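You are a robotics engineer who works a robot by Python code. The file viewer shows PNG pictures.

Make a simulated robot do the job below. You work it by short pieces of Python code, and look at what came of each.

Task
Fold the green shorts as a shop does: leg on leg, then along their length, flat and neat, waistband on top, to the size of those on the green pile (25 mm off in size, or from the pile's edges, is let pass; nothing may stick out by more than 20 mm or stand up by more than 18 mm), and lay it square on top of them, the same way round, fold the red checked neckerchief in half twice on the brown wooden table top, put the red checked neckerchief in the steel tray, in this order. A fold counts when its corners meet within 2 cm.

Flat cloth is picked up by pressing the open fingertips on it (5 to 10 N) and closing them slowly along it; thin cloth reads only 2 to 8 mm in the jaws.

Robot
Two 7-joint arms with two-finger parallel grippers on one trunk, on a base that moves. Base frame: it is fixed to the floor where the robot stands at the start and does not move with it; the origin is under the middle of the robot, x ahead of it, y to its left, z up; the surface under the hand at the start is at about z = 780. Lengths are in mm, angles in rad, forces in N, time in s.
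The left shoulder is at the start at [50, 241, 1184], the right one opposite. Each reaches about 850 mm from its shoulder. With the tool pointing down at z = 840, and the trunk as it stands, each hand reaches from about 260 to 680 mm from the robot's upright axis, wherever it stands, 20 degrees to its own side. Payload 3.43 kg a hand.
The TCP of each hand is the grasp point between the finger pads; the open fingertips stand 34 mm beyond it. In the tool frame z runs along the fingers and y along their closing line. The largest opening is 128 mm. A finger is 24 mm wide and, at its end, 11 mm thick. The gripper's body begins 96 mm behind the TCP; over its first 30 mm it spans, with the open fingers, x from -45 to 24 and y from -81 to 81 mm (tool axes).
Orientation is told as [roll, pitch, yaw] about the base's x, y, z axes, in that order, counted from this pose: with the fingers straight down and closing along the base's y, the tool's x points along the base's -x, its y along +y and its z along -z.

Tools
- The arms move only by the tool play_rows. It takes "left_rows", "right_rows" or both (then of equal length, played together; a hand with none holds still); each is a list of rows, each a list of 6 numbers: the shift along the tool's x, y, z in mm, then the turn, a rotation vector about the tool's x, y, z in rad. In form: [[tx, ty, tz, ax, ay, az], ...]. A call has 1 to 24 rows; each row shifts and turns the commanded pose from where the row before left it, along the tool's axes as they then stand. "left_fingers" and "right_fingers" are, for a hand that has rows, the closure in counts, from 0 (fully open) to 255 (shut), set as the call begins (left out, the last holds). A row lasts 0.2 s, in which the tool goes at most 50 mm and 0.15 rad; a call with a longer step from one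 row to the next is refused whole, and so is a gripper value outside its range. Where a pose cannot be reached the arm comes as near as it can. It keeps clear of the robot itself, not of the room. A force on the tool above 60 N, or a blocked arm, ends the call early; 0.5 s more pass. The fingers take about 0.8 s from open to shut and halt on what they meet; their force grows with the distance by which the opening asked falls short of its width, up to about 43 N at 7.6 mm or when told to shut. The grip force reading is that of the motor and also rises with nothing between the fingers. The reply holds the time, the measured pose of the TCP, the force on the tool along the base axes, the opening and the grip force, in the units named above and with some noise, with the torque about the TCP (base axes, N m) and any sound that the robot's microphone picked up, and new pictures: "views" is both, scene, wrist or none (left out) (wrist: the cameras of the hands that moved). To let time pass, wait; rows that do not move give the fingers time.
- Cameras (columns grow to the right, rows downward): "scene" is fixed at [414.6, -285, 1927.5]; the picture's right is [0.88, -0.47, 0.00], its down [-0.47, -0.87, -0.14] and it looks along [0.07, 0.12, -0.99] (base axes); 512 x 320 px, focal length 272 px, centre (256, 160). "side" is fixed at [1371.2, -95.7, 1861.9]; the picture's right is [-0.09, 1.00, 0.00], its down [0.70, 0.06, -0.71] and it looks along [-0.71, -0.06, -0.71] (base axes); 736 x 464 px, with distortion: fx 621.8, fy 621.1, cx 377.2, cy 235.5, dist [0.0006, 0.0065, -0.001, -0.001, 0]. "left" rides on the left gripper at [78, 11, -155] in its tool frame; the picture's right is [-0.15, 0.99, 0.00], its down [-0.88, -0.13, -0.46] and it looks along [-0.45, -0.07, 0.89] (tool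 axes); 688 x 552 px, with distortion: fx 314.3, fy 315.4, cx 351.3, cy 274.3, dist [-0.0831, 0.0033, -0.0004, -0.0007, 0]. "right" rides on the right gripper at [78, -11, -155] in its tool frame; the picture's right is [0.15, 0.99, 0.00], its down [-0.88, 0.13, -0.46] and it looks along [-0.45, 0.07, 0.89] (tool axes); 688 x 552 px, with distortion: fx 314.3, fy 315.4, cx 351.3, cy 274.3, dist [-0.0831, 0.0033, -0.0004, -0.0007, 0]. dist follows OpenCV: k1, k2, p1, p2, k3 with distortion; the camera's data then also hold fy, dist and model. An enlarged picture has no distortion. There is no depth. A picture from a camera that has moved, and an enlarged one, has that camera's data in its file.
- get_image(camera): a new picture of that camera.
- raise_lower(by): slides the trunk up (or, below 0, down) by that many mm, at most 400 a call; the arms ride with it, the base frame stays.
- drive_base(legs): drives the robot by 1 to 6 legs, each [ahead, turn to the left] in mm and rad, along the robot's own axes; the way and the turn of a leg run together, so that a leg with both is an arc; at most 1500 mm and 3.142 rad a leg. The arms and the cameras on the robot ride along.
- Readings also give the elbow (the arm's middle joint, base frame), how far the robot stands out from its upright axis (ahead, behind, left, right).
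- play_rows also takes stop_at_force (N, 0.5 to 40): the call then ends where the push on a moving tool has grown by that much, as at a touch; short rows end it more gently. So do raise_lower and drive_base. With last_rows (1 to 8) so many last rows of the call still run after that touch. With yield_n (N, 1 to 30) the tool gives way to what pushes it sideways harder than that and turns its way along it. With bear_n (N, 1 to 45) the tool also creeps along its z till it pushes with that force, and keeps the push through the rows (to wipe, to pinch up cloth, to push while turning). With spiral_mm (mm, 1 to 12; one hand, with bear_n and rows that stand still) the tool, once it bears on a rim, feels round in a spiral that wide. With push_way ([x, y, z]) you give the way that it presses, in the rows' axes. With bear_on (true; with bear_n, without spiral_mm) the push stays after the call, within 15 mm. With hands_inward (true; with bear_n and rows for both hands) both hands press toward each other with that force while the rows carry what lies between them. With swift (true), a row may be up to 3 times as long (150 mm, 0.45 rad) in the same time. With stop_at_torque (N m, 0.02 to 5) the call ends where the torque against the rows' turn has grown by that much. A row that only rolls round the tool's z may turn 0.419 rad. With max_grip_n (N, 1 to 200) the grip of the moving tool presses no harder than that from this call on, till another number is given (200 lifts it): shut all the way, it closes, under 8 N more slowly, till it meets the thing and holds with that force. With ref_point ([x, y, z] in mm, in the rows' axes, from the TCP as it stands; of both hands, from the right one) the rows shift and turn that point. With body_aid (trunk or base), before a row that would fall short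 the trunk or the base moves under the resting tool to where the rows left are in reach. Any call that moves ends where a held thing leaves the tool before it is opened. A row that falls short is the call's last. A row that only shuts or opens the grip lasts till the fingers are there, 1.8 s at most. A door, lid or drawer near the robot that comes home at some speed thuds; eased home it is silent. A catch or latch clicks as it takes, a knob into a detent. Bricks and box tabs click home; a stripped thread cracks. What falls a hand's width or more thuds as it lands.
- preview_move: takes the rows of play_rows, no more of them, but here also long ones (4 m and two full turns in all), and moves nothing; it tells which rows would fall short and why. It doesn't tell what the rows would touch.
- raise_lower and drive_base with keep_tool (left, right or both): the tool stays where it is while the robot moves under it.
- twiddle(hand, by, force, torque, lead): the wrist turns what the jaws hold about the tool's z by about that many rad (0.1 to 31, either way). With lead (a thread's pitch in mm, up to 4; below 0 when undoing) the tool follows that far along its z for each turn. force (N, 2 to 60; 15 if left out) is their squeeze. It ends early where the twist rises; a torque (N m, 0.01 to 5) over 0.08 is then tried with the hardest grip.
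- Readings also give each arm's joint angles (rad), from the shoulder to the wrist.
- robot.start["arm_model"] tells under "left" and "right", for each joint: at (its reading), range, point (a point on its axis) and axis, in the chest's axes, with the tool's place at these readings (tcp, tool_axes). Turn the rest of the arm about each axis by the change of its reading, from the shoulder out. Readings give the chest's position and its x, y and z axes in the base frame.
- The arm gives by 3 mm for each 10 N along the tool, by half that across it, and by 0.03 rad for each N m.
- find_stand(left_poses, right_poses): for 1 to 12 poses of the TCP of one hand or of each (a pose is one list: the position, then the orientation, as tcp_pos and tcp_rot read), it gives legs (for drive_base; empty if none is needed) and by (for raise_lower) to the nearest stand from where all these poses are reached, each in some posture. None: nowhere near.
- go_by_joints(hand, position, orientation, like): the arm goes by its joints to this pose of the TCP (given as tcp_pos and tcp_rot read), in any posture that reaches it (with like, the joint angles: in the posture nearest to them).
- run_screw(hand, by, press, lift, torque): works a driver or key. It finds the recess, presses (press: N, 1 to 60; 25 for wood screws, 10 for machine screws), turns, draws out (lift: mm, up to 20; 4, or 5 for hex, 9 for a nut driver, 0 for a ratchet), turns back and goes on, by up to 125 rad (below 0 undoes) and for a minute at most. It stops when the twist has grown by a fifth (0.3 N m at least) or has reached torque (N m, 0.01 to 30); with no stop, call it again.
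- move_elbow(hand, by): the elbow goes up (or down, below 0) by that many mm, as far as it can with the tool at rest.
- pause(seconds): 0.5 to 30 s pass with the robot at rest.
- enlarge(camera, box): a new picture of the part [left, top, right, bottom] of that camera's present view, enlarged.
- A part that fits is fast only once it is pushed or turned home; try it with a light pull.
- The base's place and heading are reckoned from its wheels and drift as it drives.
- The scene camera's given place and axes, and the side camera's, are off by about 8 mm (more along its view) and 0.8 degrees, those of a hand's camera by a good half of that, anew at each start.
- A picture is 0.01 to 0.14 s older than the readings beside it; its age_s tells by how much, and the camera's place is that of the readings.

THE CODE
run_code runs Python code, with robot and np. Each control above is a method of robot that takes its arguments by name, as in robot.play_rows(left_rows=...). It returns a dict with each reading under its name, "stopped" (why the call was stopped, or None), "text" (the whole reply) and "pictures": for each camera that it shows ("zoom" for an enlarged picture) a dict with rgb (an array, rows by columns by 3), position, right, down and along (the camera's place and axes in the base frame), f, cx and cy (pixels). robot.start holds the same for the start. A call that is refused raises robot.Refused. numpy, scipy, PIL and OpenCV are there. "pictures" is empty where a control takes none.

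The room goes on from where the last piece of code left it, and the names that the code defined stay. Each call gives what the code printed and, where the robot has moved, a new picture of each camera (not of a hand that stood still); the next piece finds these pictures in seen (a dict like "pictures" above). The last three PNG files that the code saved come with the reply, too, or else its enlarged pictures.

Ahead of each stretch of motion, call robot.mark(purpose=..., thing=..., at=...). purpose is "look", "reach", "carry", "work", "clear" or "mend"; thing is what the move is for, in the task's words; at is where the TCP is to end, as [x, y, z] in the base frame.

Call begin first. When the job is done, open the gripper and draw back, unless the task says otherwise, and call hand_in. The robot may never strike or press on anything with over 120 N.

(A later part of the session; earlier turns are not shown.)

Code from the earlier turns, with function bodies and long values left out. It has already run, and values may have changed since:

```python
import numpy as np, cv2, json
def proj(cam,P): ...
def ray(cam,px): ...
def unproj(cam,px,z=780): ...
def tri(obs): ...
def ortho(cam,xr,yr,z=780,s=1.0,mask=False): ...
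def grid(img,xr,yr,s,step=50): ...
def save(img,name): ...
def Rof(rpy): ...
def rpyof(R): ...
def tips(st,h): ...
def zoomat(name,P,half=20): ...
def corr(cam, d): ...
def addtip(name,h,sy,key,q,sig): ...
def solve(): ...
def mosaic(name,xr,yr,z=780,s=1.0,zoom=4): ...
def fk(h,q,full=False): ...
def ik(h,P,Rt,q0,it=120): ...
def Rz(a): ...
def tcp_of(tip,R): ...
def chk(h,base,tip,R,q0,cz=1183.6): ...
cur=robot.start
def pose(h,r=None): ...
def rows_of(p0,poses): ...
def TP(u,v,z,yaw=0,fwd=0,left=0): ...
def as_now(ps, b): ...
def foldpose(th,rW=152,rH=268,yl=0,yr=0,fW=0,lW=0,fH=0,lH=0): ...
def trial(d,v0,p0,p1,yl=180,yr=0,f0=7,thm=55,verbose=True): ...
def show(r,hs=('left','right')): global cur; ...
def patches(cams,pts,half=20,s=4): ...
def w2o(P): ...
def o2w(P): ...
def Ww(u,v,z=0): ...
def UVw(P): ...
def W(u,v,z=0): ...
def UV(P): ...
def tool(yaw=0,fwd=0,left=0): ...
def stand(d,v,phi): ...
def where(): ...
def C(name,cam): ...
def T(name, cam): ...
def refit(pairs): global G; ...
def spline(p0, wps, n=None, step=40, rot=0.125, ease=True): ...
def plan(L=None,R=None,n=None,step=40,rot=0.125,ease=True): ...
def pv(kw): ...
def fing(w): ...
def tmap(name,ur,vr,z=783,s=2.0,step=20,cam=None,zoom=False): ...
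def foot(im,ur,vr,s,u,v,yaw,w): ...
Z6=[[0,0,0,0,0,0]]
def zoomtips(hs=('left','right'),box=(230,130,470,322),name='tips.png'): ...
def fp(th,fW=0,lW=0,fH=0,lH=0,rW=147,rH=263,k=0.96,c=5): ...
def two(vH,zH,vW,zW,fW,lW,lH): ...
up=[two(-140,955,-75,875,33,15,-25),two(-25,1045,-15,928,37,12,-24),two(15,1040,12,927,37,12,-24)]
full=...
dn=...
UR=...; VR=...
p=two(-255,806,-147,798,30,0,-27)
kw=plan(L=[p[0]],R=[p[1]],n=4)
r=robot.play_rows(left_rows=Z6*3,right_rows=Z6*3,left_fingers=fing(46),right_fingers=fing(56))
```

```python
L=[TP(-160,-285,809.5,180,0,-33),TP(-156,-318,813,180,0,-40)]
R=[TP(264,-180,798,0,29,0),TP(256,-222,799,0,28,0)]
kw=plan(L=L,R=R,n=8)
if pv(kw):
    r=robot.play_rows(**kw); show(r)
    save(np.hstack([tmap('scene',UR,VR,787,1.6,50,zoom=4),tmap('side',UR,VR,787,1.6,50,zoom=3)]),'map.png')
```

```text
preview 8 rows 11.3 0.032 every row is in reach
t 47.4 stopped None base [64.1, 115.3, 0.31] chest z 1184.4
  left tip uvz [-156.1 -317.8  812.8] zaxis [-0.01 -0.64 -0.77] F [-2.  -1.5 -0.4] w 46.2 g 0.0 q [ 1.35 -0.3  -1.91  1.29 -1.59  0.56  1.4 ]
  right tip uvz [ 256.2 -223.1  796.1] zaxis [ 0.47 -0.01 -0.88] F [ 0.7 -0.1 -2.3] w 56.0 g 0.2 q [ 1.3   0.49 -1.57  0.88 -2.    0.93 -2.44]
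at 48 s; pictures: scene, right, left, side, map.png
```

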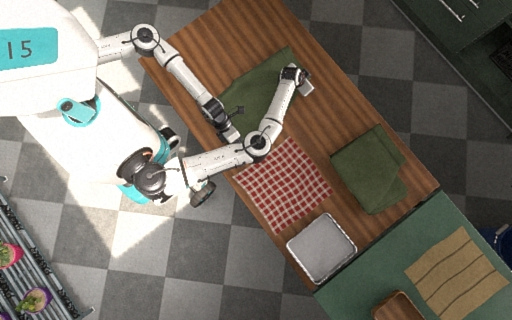

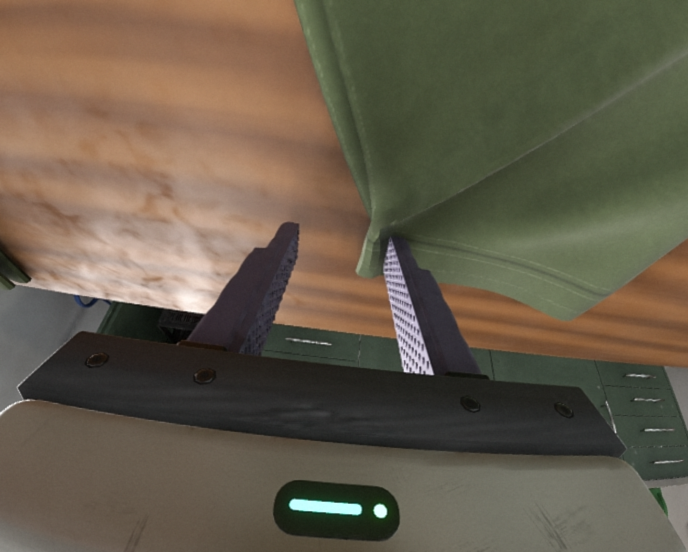

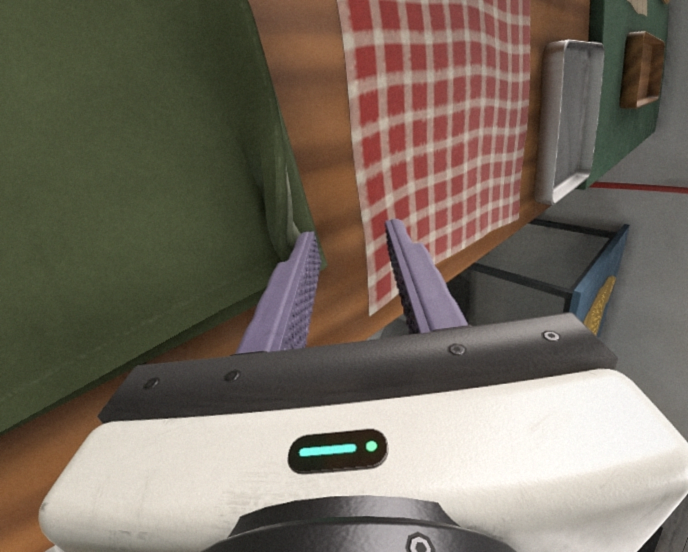

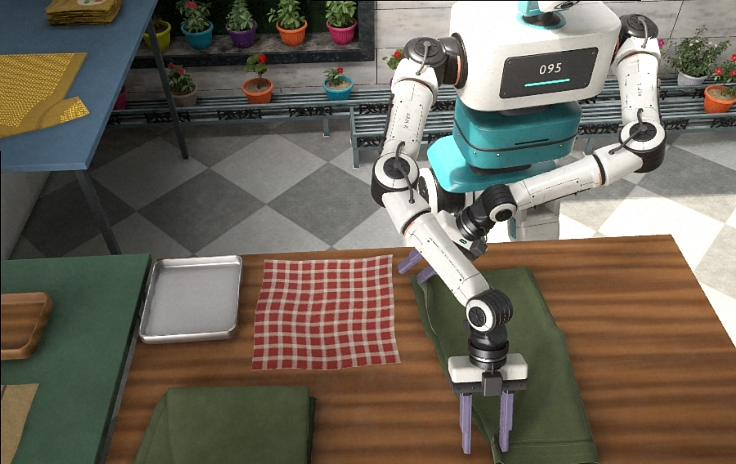

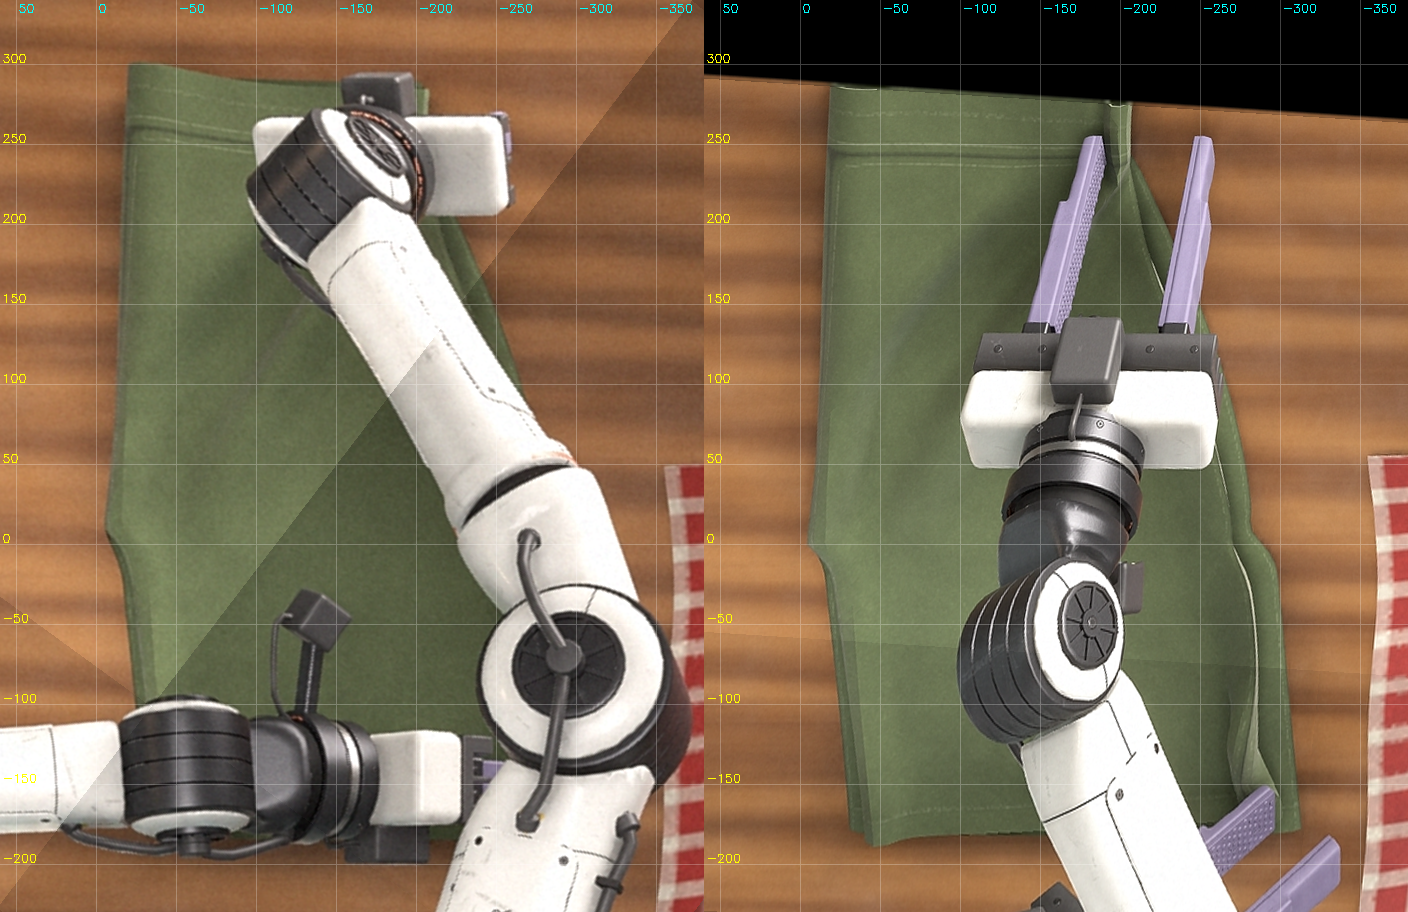

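```python
zoomtips(box=(190,100,440,300))
a=robot.enlarge(camera='side',box=[385,250,508,328])['pictures']['zoom']['rgb']
b=robot.enlarge(camera='side',box=[440,386,563,464])['pictures']['zoom']['rgb']
save(np.hstack([a[:460],b[:460]]),'side_z.png')
```

```text
at 48 s; pictures: tips.png, side_z.png
```

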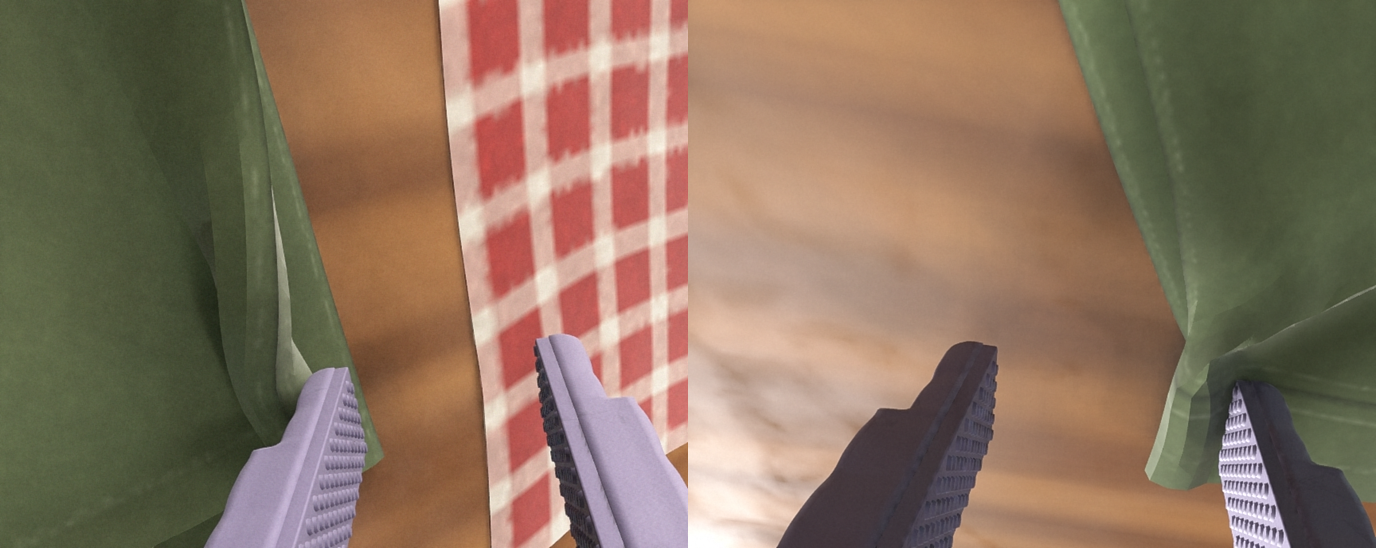

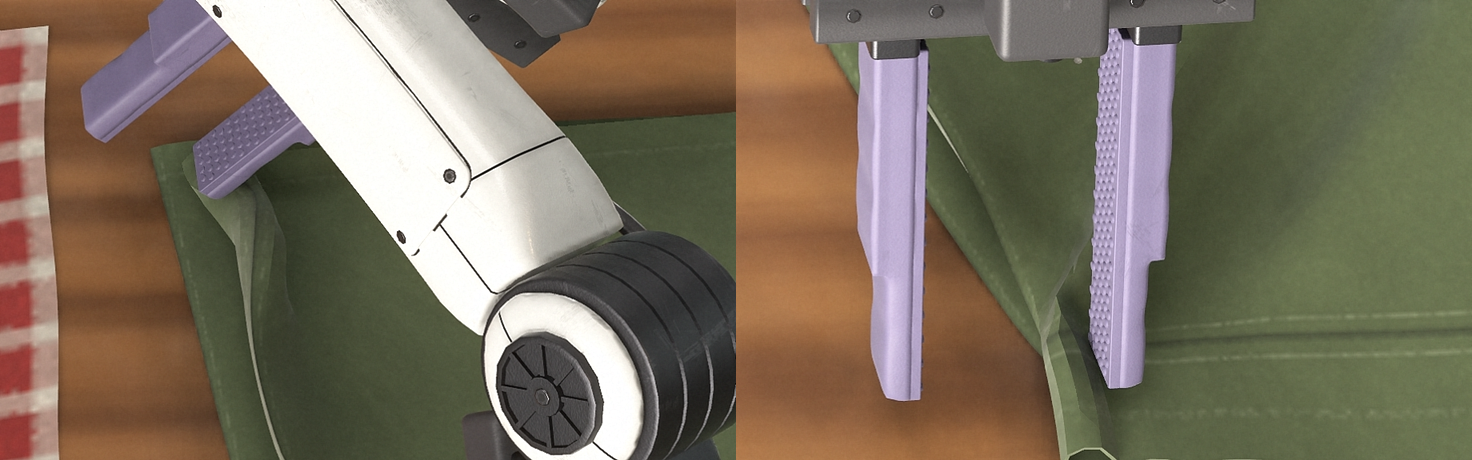

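```python
L=[TP(-154,-316,835,180,0,-40),TP(-140,-270,880,175,0,-30)]
R=[TP(254,-226,822,0,28,0),TP(215,-260,890,15,20,0)]
kw=plan(L=L,R=R,step=25)
if pv(kw):
    robot.mark(purpose='clear',thing='green shorts',at=list(L[-1][0]))
    r=robot.play_rows(**kw); show(r)
    save(np.hstack([tmap('scene',UR,VR,787,1.6,50,zoom=4),tmap('side',UR,VR,787,1.6,50,zoom=3)]),'map.png')
    save(np.hstack([tmap('left',UR,VR,787,1.6,50),tmap('right',UR,VR,787,1.6,50)]),'map2.png')
```

```text
preview 6 rows 21.6 0.075 every row is in reach
t 49.5 stopped None base [64.1, 115.3, 0.31] chest z 1184.4
  left tip uvz [-139.7 -270.1  880.1] zaxis [-0.   -0.51 -0.86] F [-1.9 -1.5 -0.8] w 46.2 g 0.0 q [ 1.57 -0.24 -1.8   1.4  -1.47  0.82  1.35]
  right tip uvz [ 215.5 -260.4  890.8] zaxis [ 0.34 -0.   -0.94] F [ 1.4  0.4 -1.2] w 56.0 g 0.1 q [ 1.48  0.67 -1.54  1.08 -1.82  1.23 -2.79]
at 49 s; pictures: scene, right, left, side, map.png, map2.png
```

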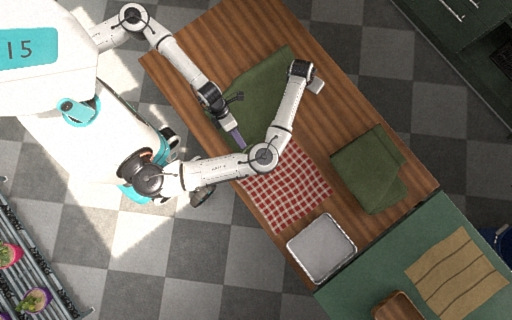

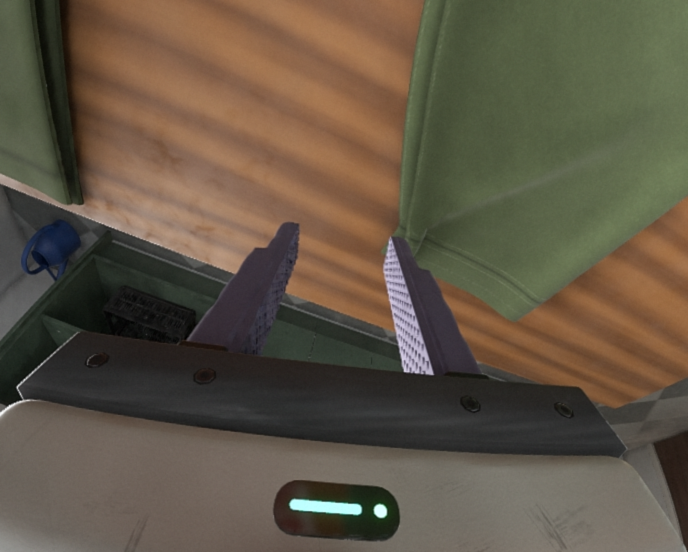

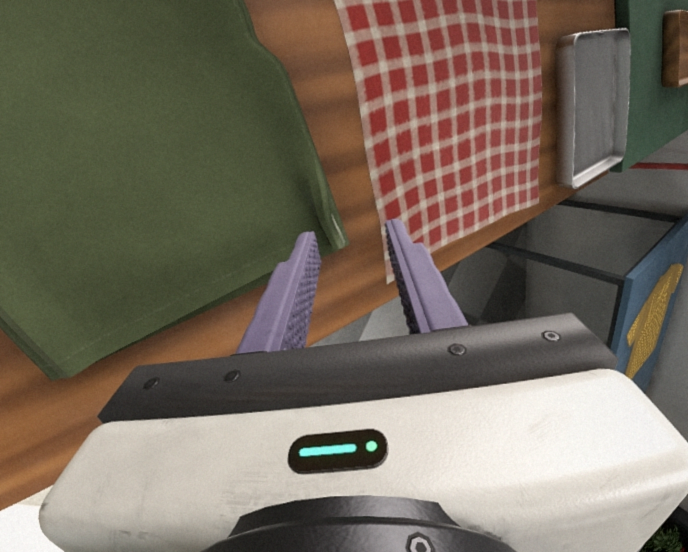

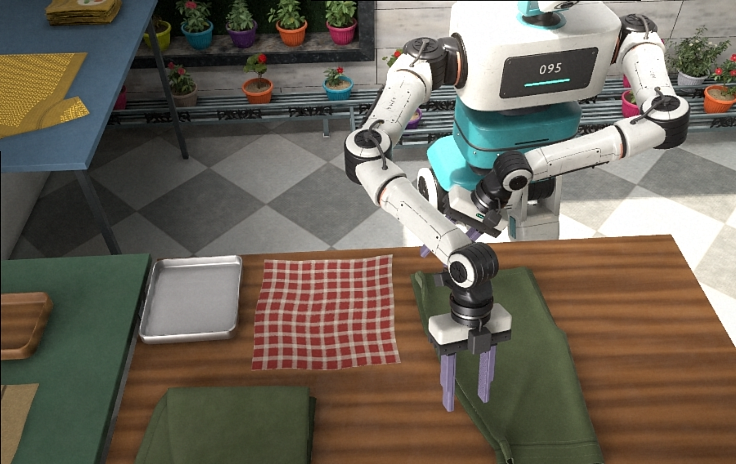

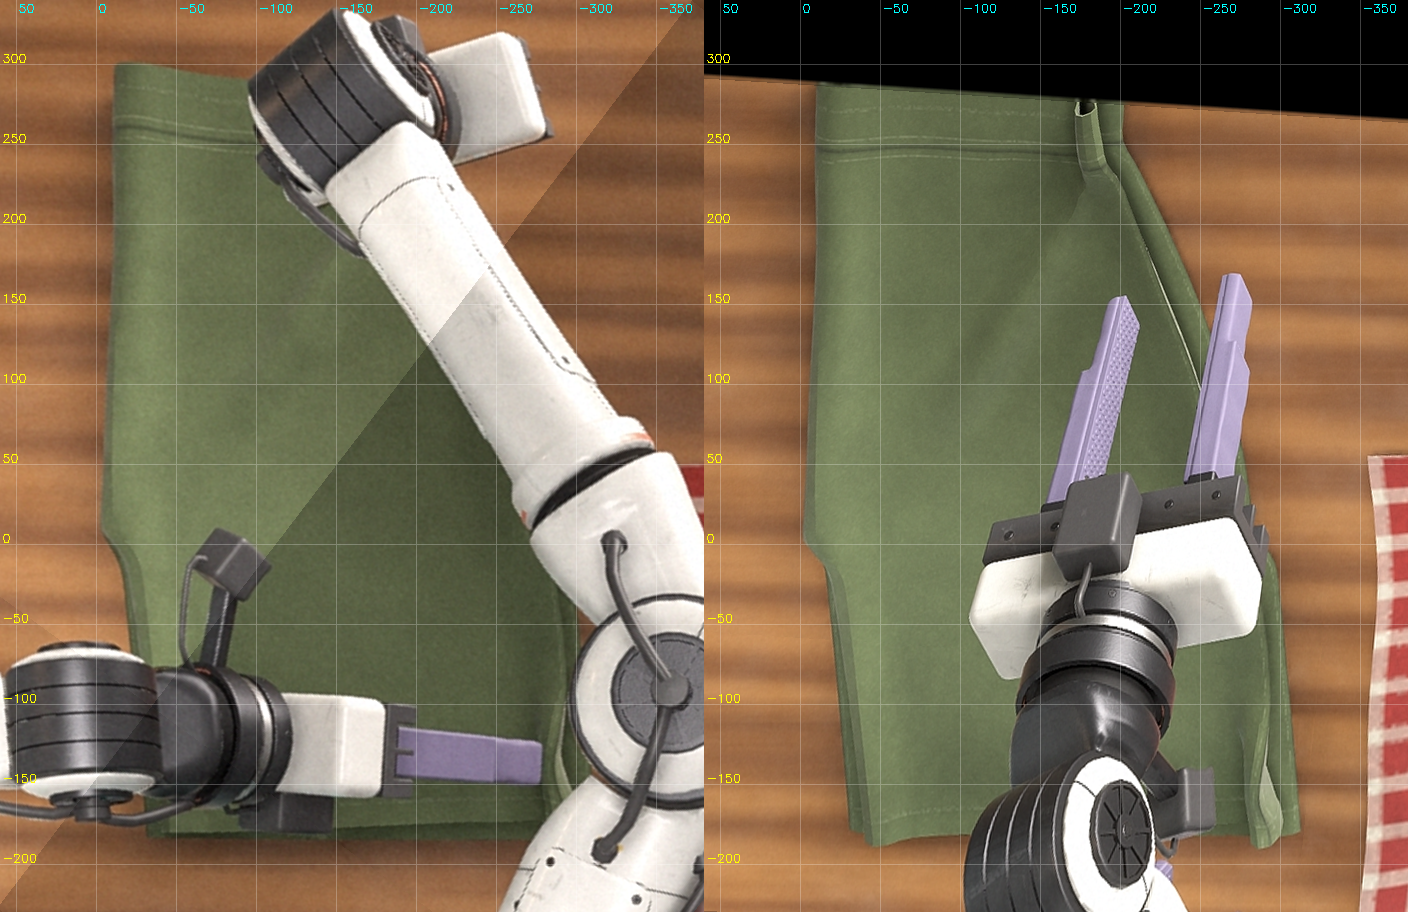

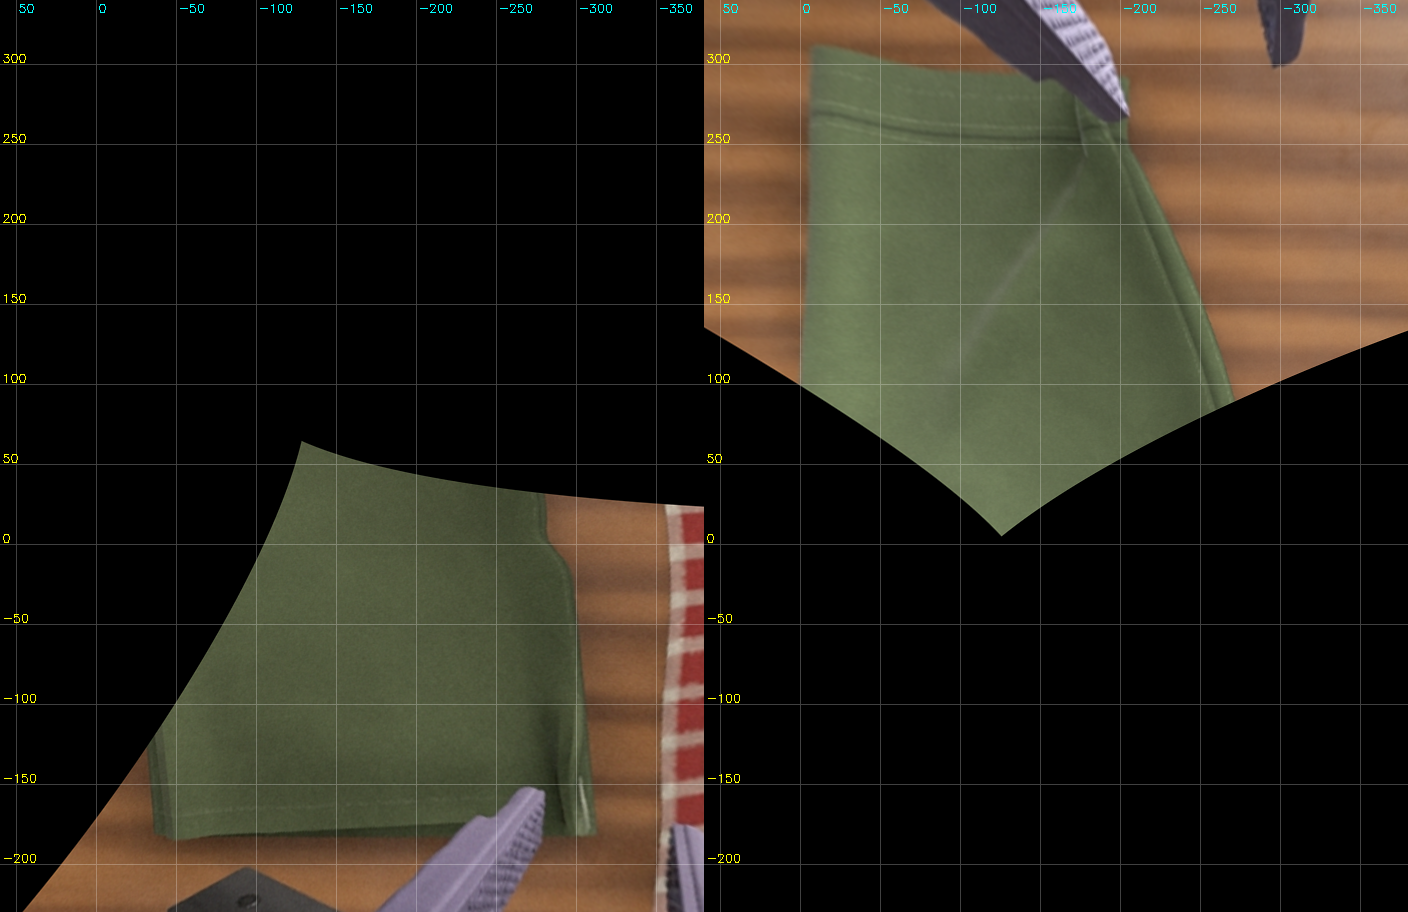

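```python
def zoomP(name,uvz,zoom=6):
    cam=robot.get_image(camera=name)['pictures'][name]; u=proj(T(name,cam),np.array(uvz,float)); h,w=cam['rgb'].shape[:2]
    tw,th=w/zoom,h/zoom
    l=int(np.clip(u[0]-tw/2,0,w-tw-1)); t=int(np.clip(u[1]-th/2,0,h-th))
    return T(name,robot.enlarge(camera=name,box=[l,t,int(l+tw),int(min(h,t+th))])['pictures']['zoom'])
def tile(zs,h=460,cols=2):
    ims=[]
    for z in zs:
        im=np.zeros((552,736,3),np.uint8); a=z['rgb']; im[:a.shape[0],:a.shape[1]]=a[:552,:736]; ims.append(im)
    while len(ims)%cols: ims.append(np.zeros((552,736,3),np.uint8))
    return np.vstack([np.hstack(ims[i:i+cols]) for i in range(0,len(ims),cols)])
zz=[zoomP('side',(260,-185,795),8),zoomP('right',(260,-185,795),6),zoomP('side',(-160,-290,790),8),zoomP('left',(-160,-290,790),6)]
save(tile(zz),'corners.png')
```

```text
at 49 s; pictures: corners.png
```

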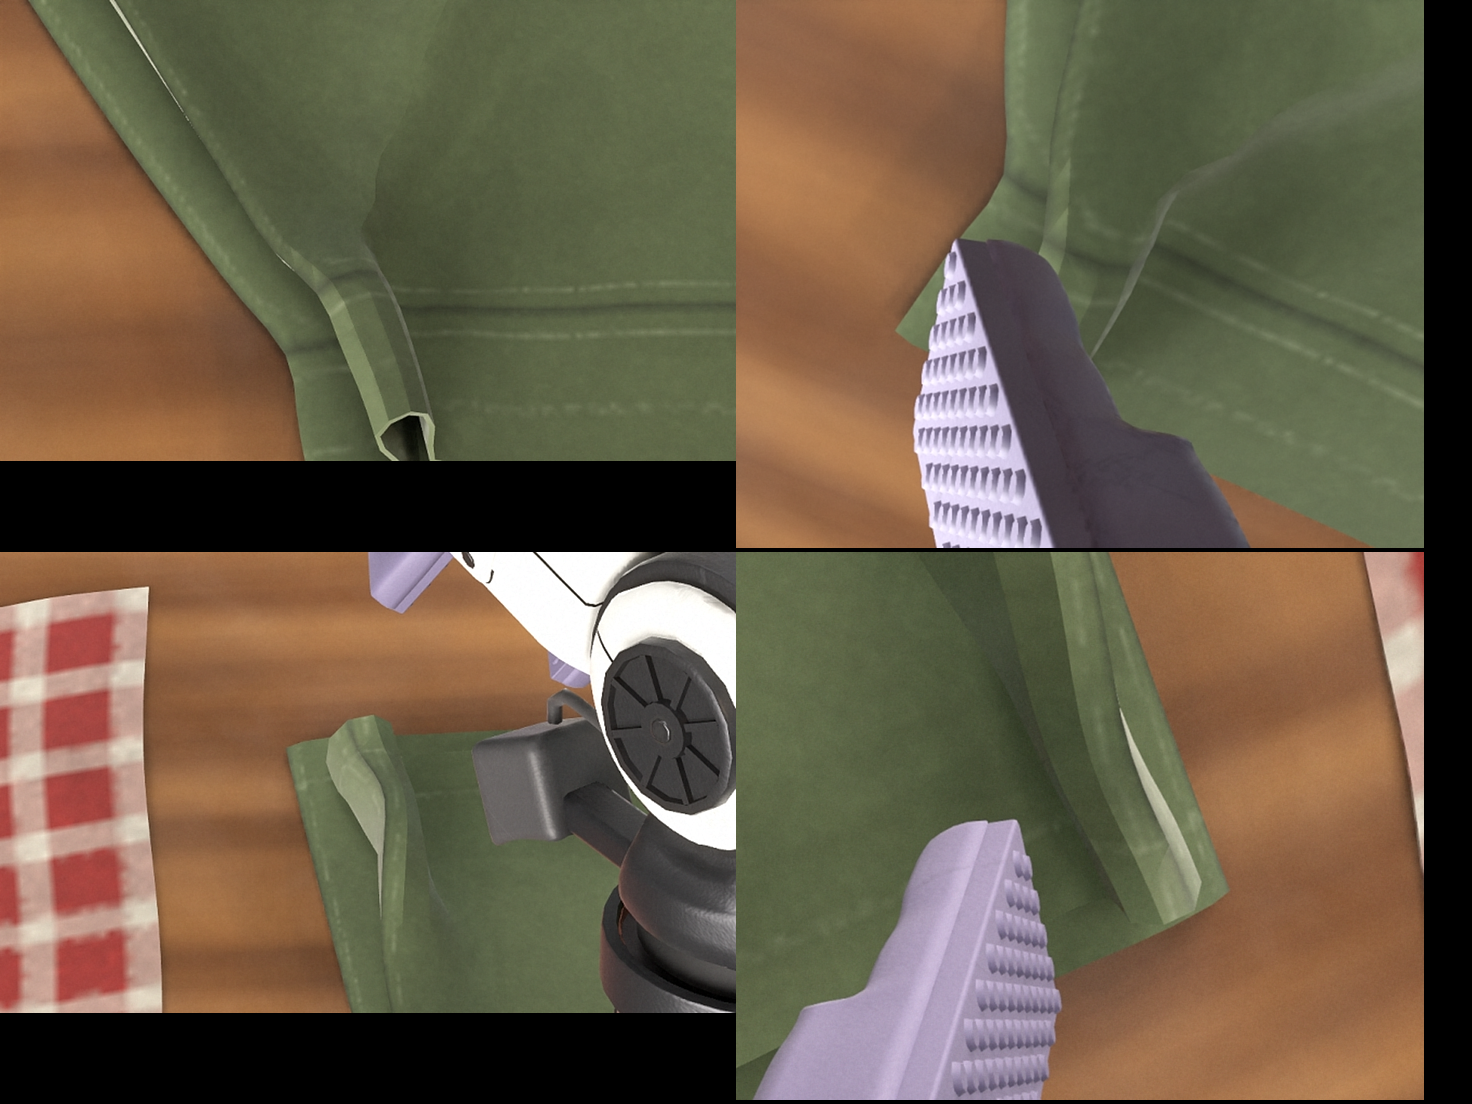

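```python
print('waist loop at seam',tri([(zz[0],(352,270)),(zz[1],(1100-736,272))]))
print('waist low corner',tri([(zz[0],(287,352)),(zz[1],(1003-736,176))]))
print('hem kink top',tri([(zz[2],(358,716-552)),(zz[3],(1185-736,920-552))]))
print('hem sliver tip',tri([(zz[2],(382,930-552)),(zz[3],(1120-736,706-552))]))
print('hem low corner',tri([(zz[2],(287,748-552)),(zz[3],(1228-736,890-552))]))
for z in (800,805,810,815): print(z,unproj(zz[0],(412,414),z),unproj(zz[0],(352,270),z))
```

```text
waist loop at seam [ 245.18 -189.44  811.74]
waist low corner [ 252.09 -202.98  787.45]
hem kink top [-172.65 -294.1   808.  ]
hem sliver tip [-137.08 -298.09  771.69]
hem low corner [-180.4  -312.71  786.53]
800 [ 273.83 -179.17  800.  ] [ 239.17 -185.51  800.  ]
805 [ 276.1  -180.43  805.  ] [ 241.61 -186.74  805.  ]
810 [ 278.38 -181.69  810.  ] [ 244.04 -187.97  810.  ]
815 [ 280.66 -182.95  815.  ] [ 246.48 -189.2   815.  ]
at 49 s; pictures: none, as the robot has not moved
```

```python
L=[TP(-166,-286,826,180,0,-35)]; R=[TP(277,-180,832,0,25,0)]
kw=plan(L=L,R=R,step=22)
L2=[TP(-166,-294,809,180,0,-36),TP(-166,-303,802,180,0,-37),TP(-166,-310,794,180,0,-38),TP(-166,-312,791.5,180,0,-38.5)]
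R2=[TP(277,-186,817,0,25,0),TP(277,-195,810,0,25,0),TP(277,-202,799,0,25,0),TP(277,-204,790,0,25,0)]
full=dict(left_rows=kw['left_rows']+rows_of(L[-1],L2)+Z6*2,right_rows=kw['right_rows']+rows_of(R[-1],R2)+Z6*2)
if pv(full):
    robot.mark(purpose='work',thing='green shorts',at=list(R2[-1][0]))
    r=robot.play_rows(**full,left_fingers=fing(3),right_fingers=fing(3)); show(r)
    zz=[zoomP('side',(260,-185,795),8),zoomP('right',(260,-185,795),4),zoomP('side',(-160,-290,790),8),zoomP('left',(-160,-290,790),4)]
    save(tile(zz),'corners.png')
```

```text
preview 13 rows 19.4 0.047 every row is in reach
t 52.9 stopped None base [64.1, 115.3, 0.31] chest z 1184.5
  left tip uvz [-166.  -311.7  792.2] zaxis [-0.   -0.62 -0.79] F [-1.3 -0.7  4.1] w 2.2 g 0.0 q [ 1.08 -0.25 -1.67  1.3  -1.92  0.81  1.38]
  right tip uvz [ 277.3 -203.6  790.8] zaxis [ 0.43  0.   -0.9 ] F [0.6 0.5 2.7] w 3.6 g 0.3 q [ 1.31  0.27 -1.52  0.46 -1.85  0.93 -2.7 ]
at 53 s; pictures: scene, right, left, side, corners.png
```

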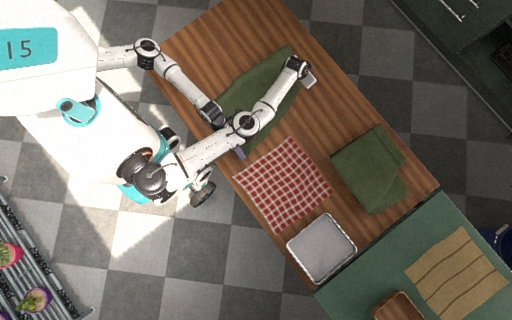

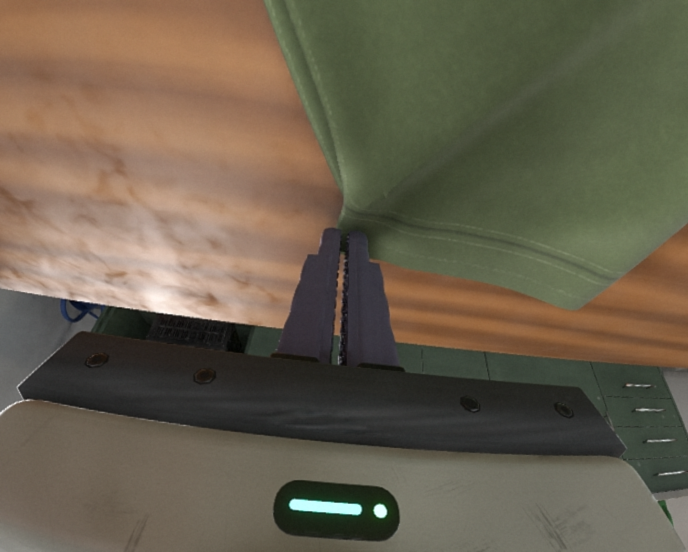

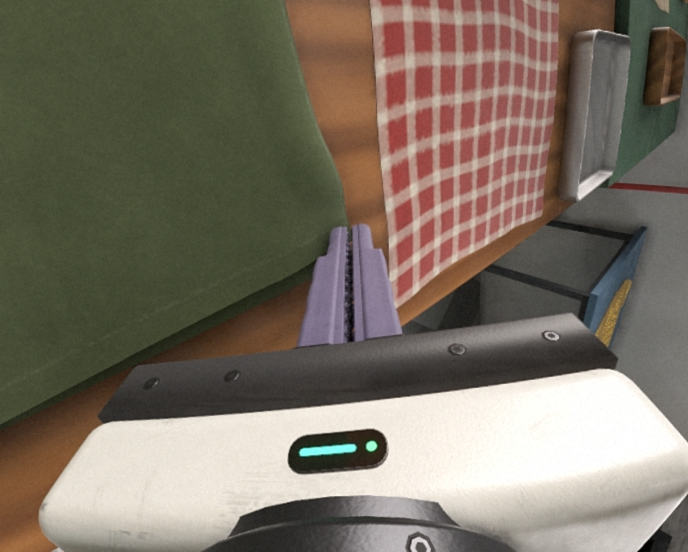

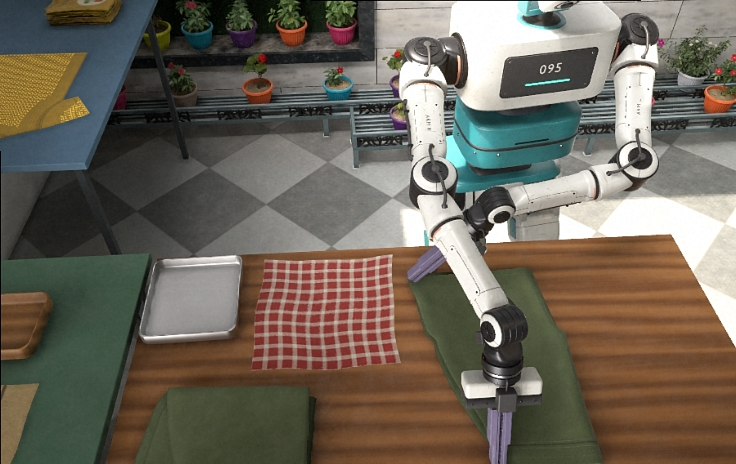

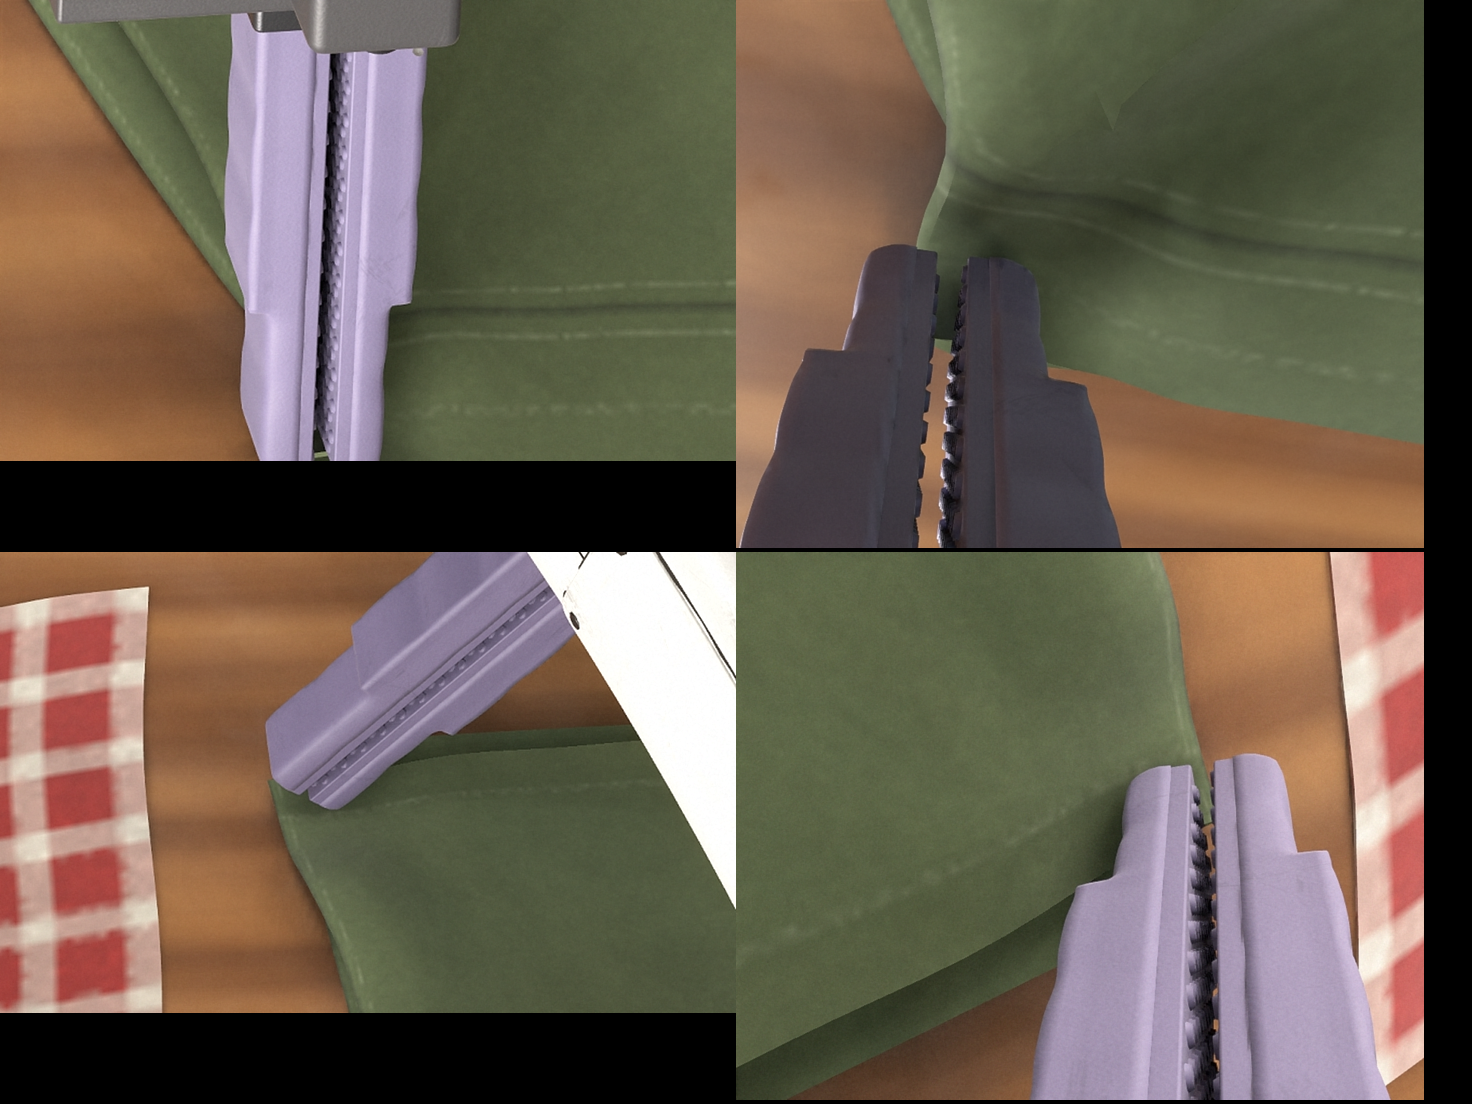

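```python
L=[TP(-166,-308,815,180,0,-38),TP(-120,-190,880,150,0,-22),TP(20,-36,840,90)]
R=[TP(275,-204,812,0,25,0),TP(185,-235,875,32,15,0),TP(20,-250,840,90)]
kw=plan(L=L,R=R,step=35)
full={k:v+rows_of(p,[q]) for (k,v),p,q in zip(kw.items(),(L[-1],R[-1]),(TP(20,-36,782,90),TP(20,-250,782,90)))}
if pv(full):
    robot.mark(purpose='reach',thing='green shorts',at=list(TP(20,-36,786,90)[0]))
    r=robot.play_rows(**kw,left_fingers=fing(56),right_fingers=fing(56)); show(r)
    save(np.hstack([tmap('scene',UR,VR,787,1.6,50,zoom=4),tmap('side',UR,VR,787,1.6,50,zoom=3)]),'map.png')
    U2=(-80,120)
    a=foot(tmap('left',U2,(-140,60),787,3.3,zoom=2),U2,(-140,60),3.3,20,-36,90,56)
    b=foot(tmap('right',U2,(-360,-160),787,3.3,zoom=2),U2,(-360,-160),3.3,20,-250,90,56)
    save(np.hstack([a,b]),'foot.png')
    zz=[zoomP('side',(260,-185,795),8),zoomP('side',(-160,-290,790),8)]
    save(tile(zz),'corners.png')
```

```text
preview 19 rows 58.0 0.116 right hand would fall short: row 8, 9, 10, 11, 12, 13, 14, 15, 16, 17, 18, 19 (row 8: joint 7 at its end (1 is at the shoulder); short by 11.0 mm and 0.07 rad; another posture of the arm reaches the last pose; with body_aid the robot looks for a place from which the rows are in reach)
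at 53 s; pictures: scene, side
```

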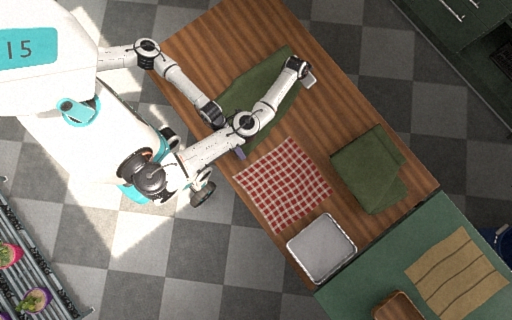

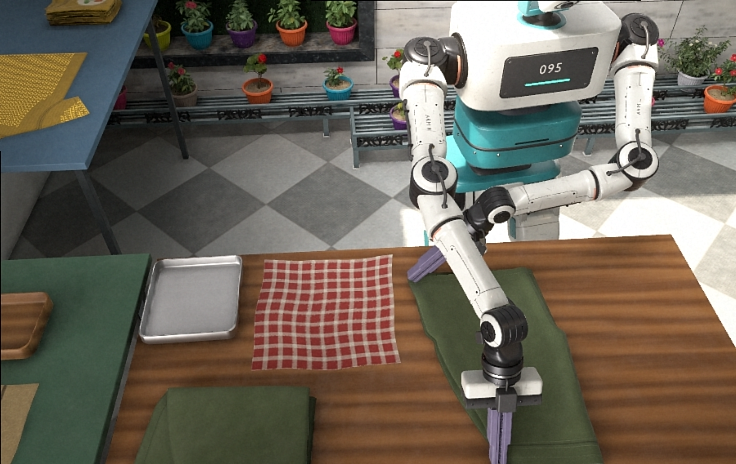

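```python
for k,p in dict(nl=(745,-282),nr=(771,-552),fl=(1013,-250),fr=(1027,-441),leg=(960,-566)).items(): print(k,UVw([*p,0]))
def bnow(): return tuple(cur['robot x, y, heading'])
def seqchk(h,seq,q):
    for b,p in seq:
        q,e,pts=chk(h,b,p[0]+34*p[1][:,2],p[1],q); print('  ',h,q,round(e),pts[5].round(0))
Cst=stand(165,-675,-2.5)
for h,v0_,v1_,yaws,y0 in[('left',-36,-568,(90,270),180),('right',-250,-782,(-90,-270),0)]:
    for y in yaws:
        print(h,y)
        seq=[(bnow(),TP(20,v0_,840,y0+(y-y0)*f)) for f in(0.33,0.66,1)]+[(bnow(),TP(20,v0_,1100,y,30)),(Cst,TP(400,v1_,1085,y,58)),(Cst,TP(250,v1_,950,y,52)),(Cst,TP(120,v1_,822,y,45))]
        seqchk(h,seq,cur[h+'_joint angles'])
```

```text
nl [ 110.51 -536.56    0.  ]
nr [  95.84 -807.41    0.  ]
fl [ 380.28 -544.99    0.  ]
fr [ 365.56 -735.94    0.  ]
leg [ 280.62 -849.51    0.  ]
left 90
   left [ 1.47 -0.17 -1.68  0.86 -1.58  1.43  0.36] 0 [519. -76. -74.]
   left [ 1.47 -0.17 -1.68  0.86 -1.58  1.43 -0.16] 0 [519. -76. -74.]
   left [ 1.47 -0.17 -1.69  0.87 -1.58  1.43 -0.69] 0 [519. -76. -74.]
   left [ 1.96  0.06 -1.53  1.51 -1.69  1.51 -0.27] 0 [386. -54. 150.]
   left [ 1.71  0.24 -1.72  0.88 -2.18  0.85 -0.58] 0 [607. 134.  44.]
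   left [ 1.62  0.53 -1.84  1.65 -2.5   1.09 -0.05] 0 [473. 128. -67.]
   left [ 1.41  0.58 -1.96  1.94 -2.73  1.25  0.24] 0 [ 365.  123. -171.]
left 270
   left [ 1.44 -0.16 -1.62  0.86 -1.66  1.47  1.39] 0 [519. -76. -74.]
   left [ 1.43 -0.16 -1.61  0.86 -1.67  1.47  1.91] 0 [519. -76. -74.]
   left [ 1.43 -0.16 -1.6   0.86 -1.68  1.48  2.44] 0 [519. -76. -74.]
   left [ 1.88  0.06 -1.44  1.51 -1.78  1.59  2.86] 0 [386. -54. 150.]
   left [ 1.66  0.24 -1.6   0.88 -2.26  0.89  2.52] 0 [607. 134.  44.]
   left [ 1.45  0.55 -1.62  1.65 -2.58  1.18  2.96] 0 [473. 128. -67.]
   left [ 0.98  0.63 -1.42  1.93 -2.82  1.37  2.96] 8 [ 373.  126. -162.]
right -90
   right [ 1.36  0.91 -1.52  1.65 -1.71  1.47 -1.72] 0 [ 484. -287.  -74.]
   right [ 1.35  0.91 -1.5   1.65 -1.71  1.48 -1.2 ] 0 [ 484. -287.  -74.]
   right [ 1.34  0.91 -1.48  1.65 -1.72  1.49 -0.67] 0 [ 484. -287.  -74.]
   right [ 1.75  1.08 -1.24  2.1  -1.73  1.74 -0.44] 0 [ 351. -265.  150.]
   right [ 1.6   0.05 -1.42  0.66 -2.32  0.87 -0.79] 0 [616. -80.  44.]
   right [ 1.4   0.42 -1.54  1.55 -2.59  1.17 -0.27] 0 [482. -86. -67.]
   right [ 1.17  0.52 -1.67  1.86 -2.79  1.3  -0.02] 0 [ 374.  -91. -171.]
right -270
   right [ 1.3   0.91 -1.43  1.65 -1.74  1.51 -0.69] 0 [ 484. -287.  -74.]
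   right [ 1.25  0.9  -1.36  1.65 -1.77  1.54  0.86] 0 [ 484. -287.  -74.]
   right [ 1.19  0.89 -1.28  1.65 -1.8   1.58  2.45] 0 [ 484. -287.  -74.]
   right [ 1.58  1.04 -1.04  2.1  -1.79  1.84  2.68] 0 [ 351. -265.  150.]
   right [ 1.55  0.03 -1.27  0.66 -2.43  0.9   2.3 ] 0 [616. -80.  44.]
   right [ 1.28  0.41 -1.39  1.55 -2.66  1.22  2.77] 0 [482. -86. -67.]
   right [ 1.03  0.52 -1.49  1.86 -2.82  1.33  2.96] 5 [ 379.  -92. -166.]
at 53 s; pictures: none, as the robot has not moved
```

```python
def drape_test(d,sep=240,vl=-23,tl=(58,55,50,45)):
    Cst=stand(d,-675,-2.5)
    L=[TP(-166,-308,815,180,0,-38),TP(-120,-190,880,150,0,-22),TP(20,vl,840,90),TP(20,vl,782,90),TP(10,vl,950,90,15),TP(20,vl,1100,90,35)]
    R=[TP(275,-204,812,0,25,0),TP(185,-245,875,-32,15,0),TP(20,vl-sep,840,-90),TP(20,vl-sep,782,-90),TP(10,vl-sep,950,-90,15),TP(20,vl-sep,1100,-90,35)]
    for (u,z),t in zip([(405,1085),(300,1000),(190,890),(115,822)],tl):
        L.append(as_now(TP(u,-556,z,90,t),Cst)); R.append(as_now(TP(u-10,-556-sep,z,-90,t),Cst))
    pv(dict(left_rows=rows_of(pose('left'),L),right_rows=rows_of(pose('right'),R)))
drape_test(165); drape_test(165,sep=230); drape_test(165,sep=220); drape_test(228,tl=(78,65,55,45)); drape_test(190,tl=(66,60,53,48))
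```

```text
preview 10 rows 408.4 1.109 every row is in reach
preview 10 rows 406.7 1.109 every row is in reach
preview 10 rows 405.0 1.109 every row is in reach
preview 10 rows 461.3 1.109 every row is in reach
preview 10 rows 428.7 1.109 every row is in reach
at 53 s; pictures: scene, side
```

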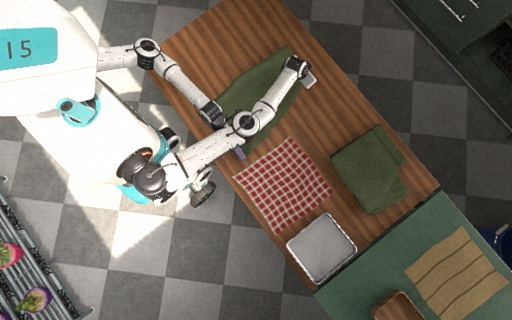

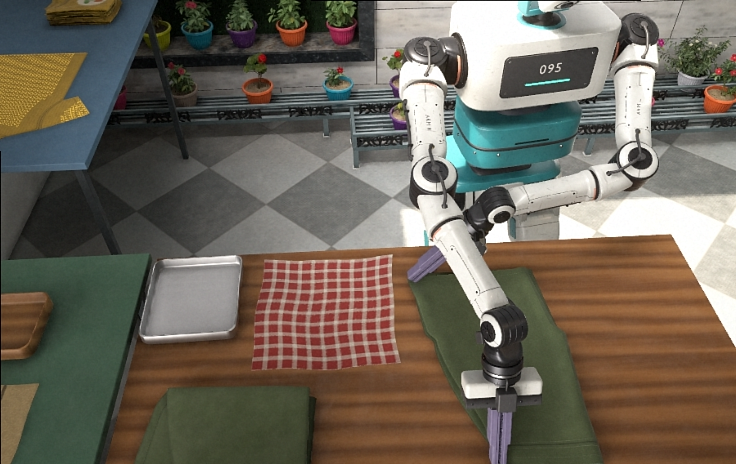

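```python
L=[TP(-166,-308,815,180,0,-38),TP(-120,-170,880,150,0,-22),TP(20,-27,840,90)]
R=[TP(275,-204,812,0,25,0),TP(195,-255,875,-30,15,0),TP(20,-260,840,-90)]
kw=plan(L=L,R=R,step=35)
if pv(kw):
    robot.mark(purpose='reach',thing='green shorts',at=list(TP(20,-27,786,90)[0]))
    r=robot.play_rows(**kw,left_fingers=fing(56),right_fingers=fing(56)); show(r)
    save(np.hstack([tmap('scene',UR,VR,787,1.6,50,zoom=4),tmap('side',UR,VR,787,1.6,50,zoom=3)]),'map.png')
    U2=(-80,120)
    a=foot(tmap('left',U2,(-140,60),787,3.3,zoom=2),U2,(-140,60),3.3,20,-27,90,56)
    b=foot(tmap('right',U2,(-360,-160),787,3.3,zoom=2),U2,(-360,-160),3.3,20,-260,90,56)
    save(np.hstack([a,b]),'foot.png')
    zz=[zoomP('side',(260,-185,795),8),zoomP('side',(-160,-290,790),8),zoomP('right',(260,-185,795),6),zoomP('right',(-160,-290,790),6)]
    save(tile(zz),'corners.png')
```

```text
preview 18 rows 32.6 0.116 every row is in reach
t 57.1 stopped None base [64.1, 115.3, 0.31] chest z 1184.5
  left tip uvz [ 19.9 -26.8 839.2] zaxis [ 0.  0. -1.] F [-1.9  1.1  1.9] w 56.6 g 0.0 q [ 1.46 -0.14 -1.67  0.88 -1.6   1.44 -0.7 ]
  right tip uvz [  20.4 -260.2  839. ] zaxis [-0.  0. -1.] F [ 0.6 -0.2  0. ] w 56.2 g 0.0 q [ 1.31  0.93 -1.45  1.64 -1.73  1.49 -0.7 ]
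at 57 s; pictures: scene, right, left, side, map.png, foot.png, corners.png
```

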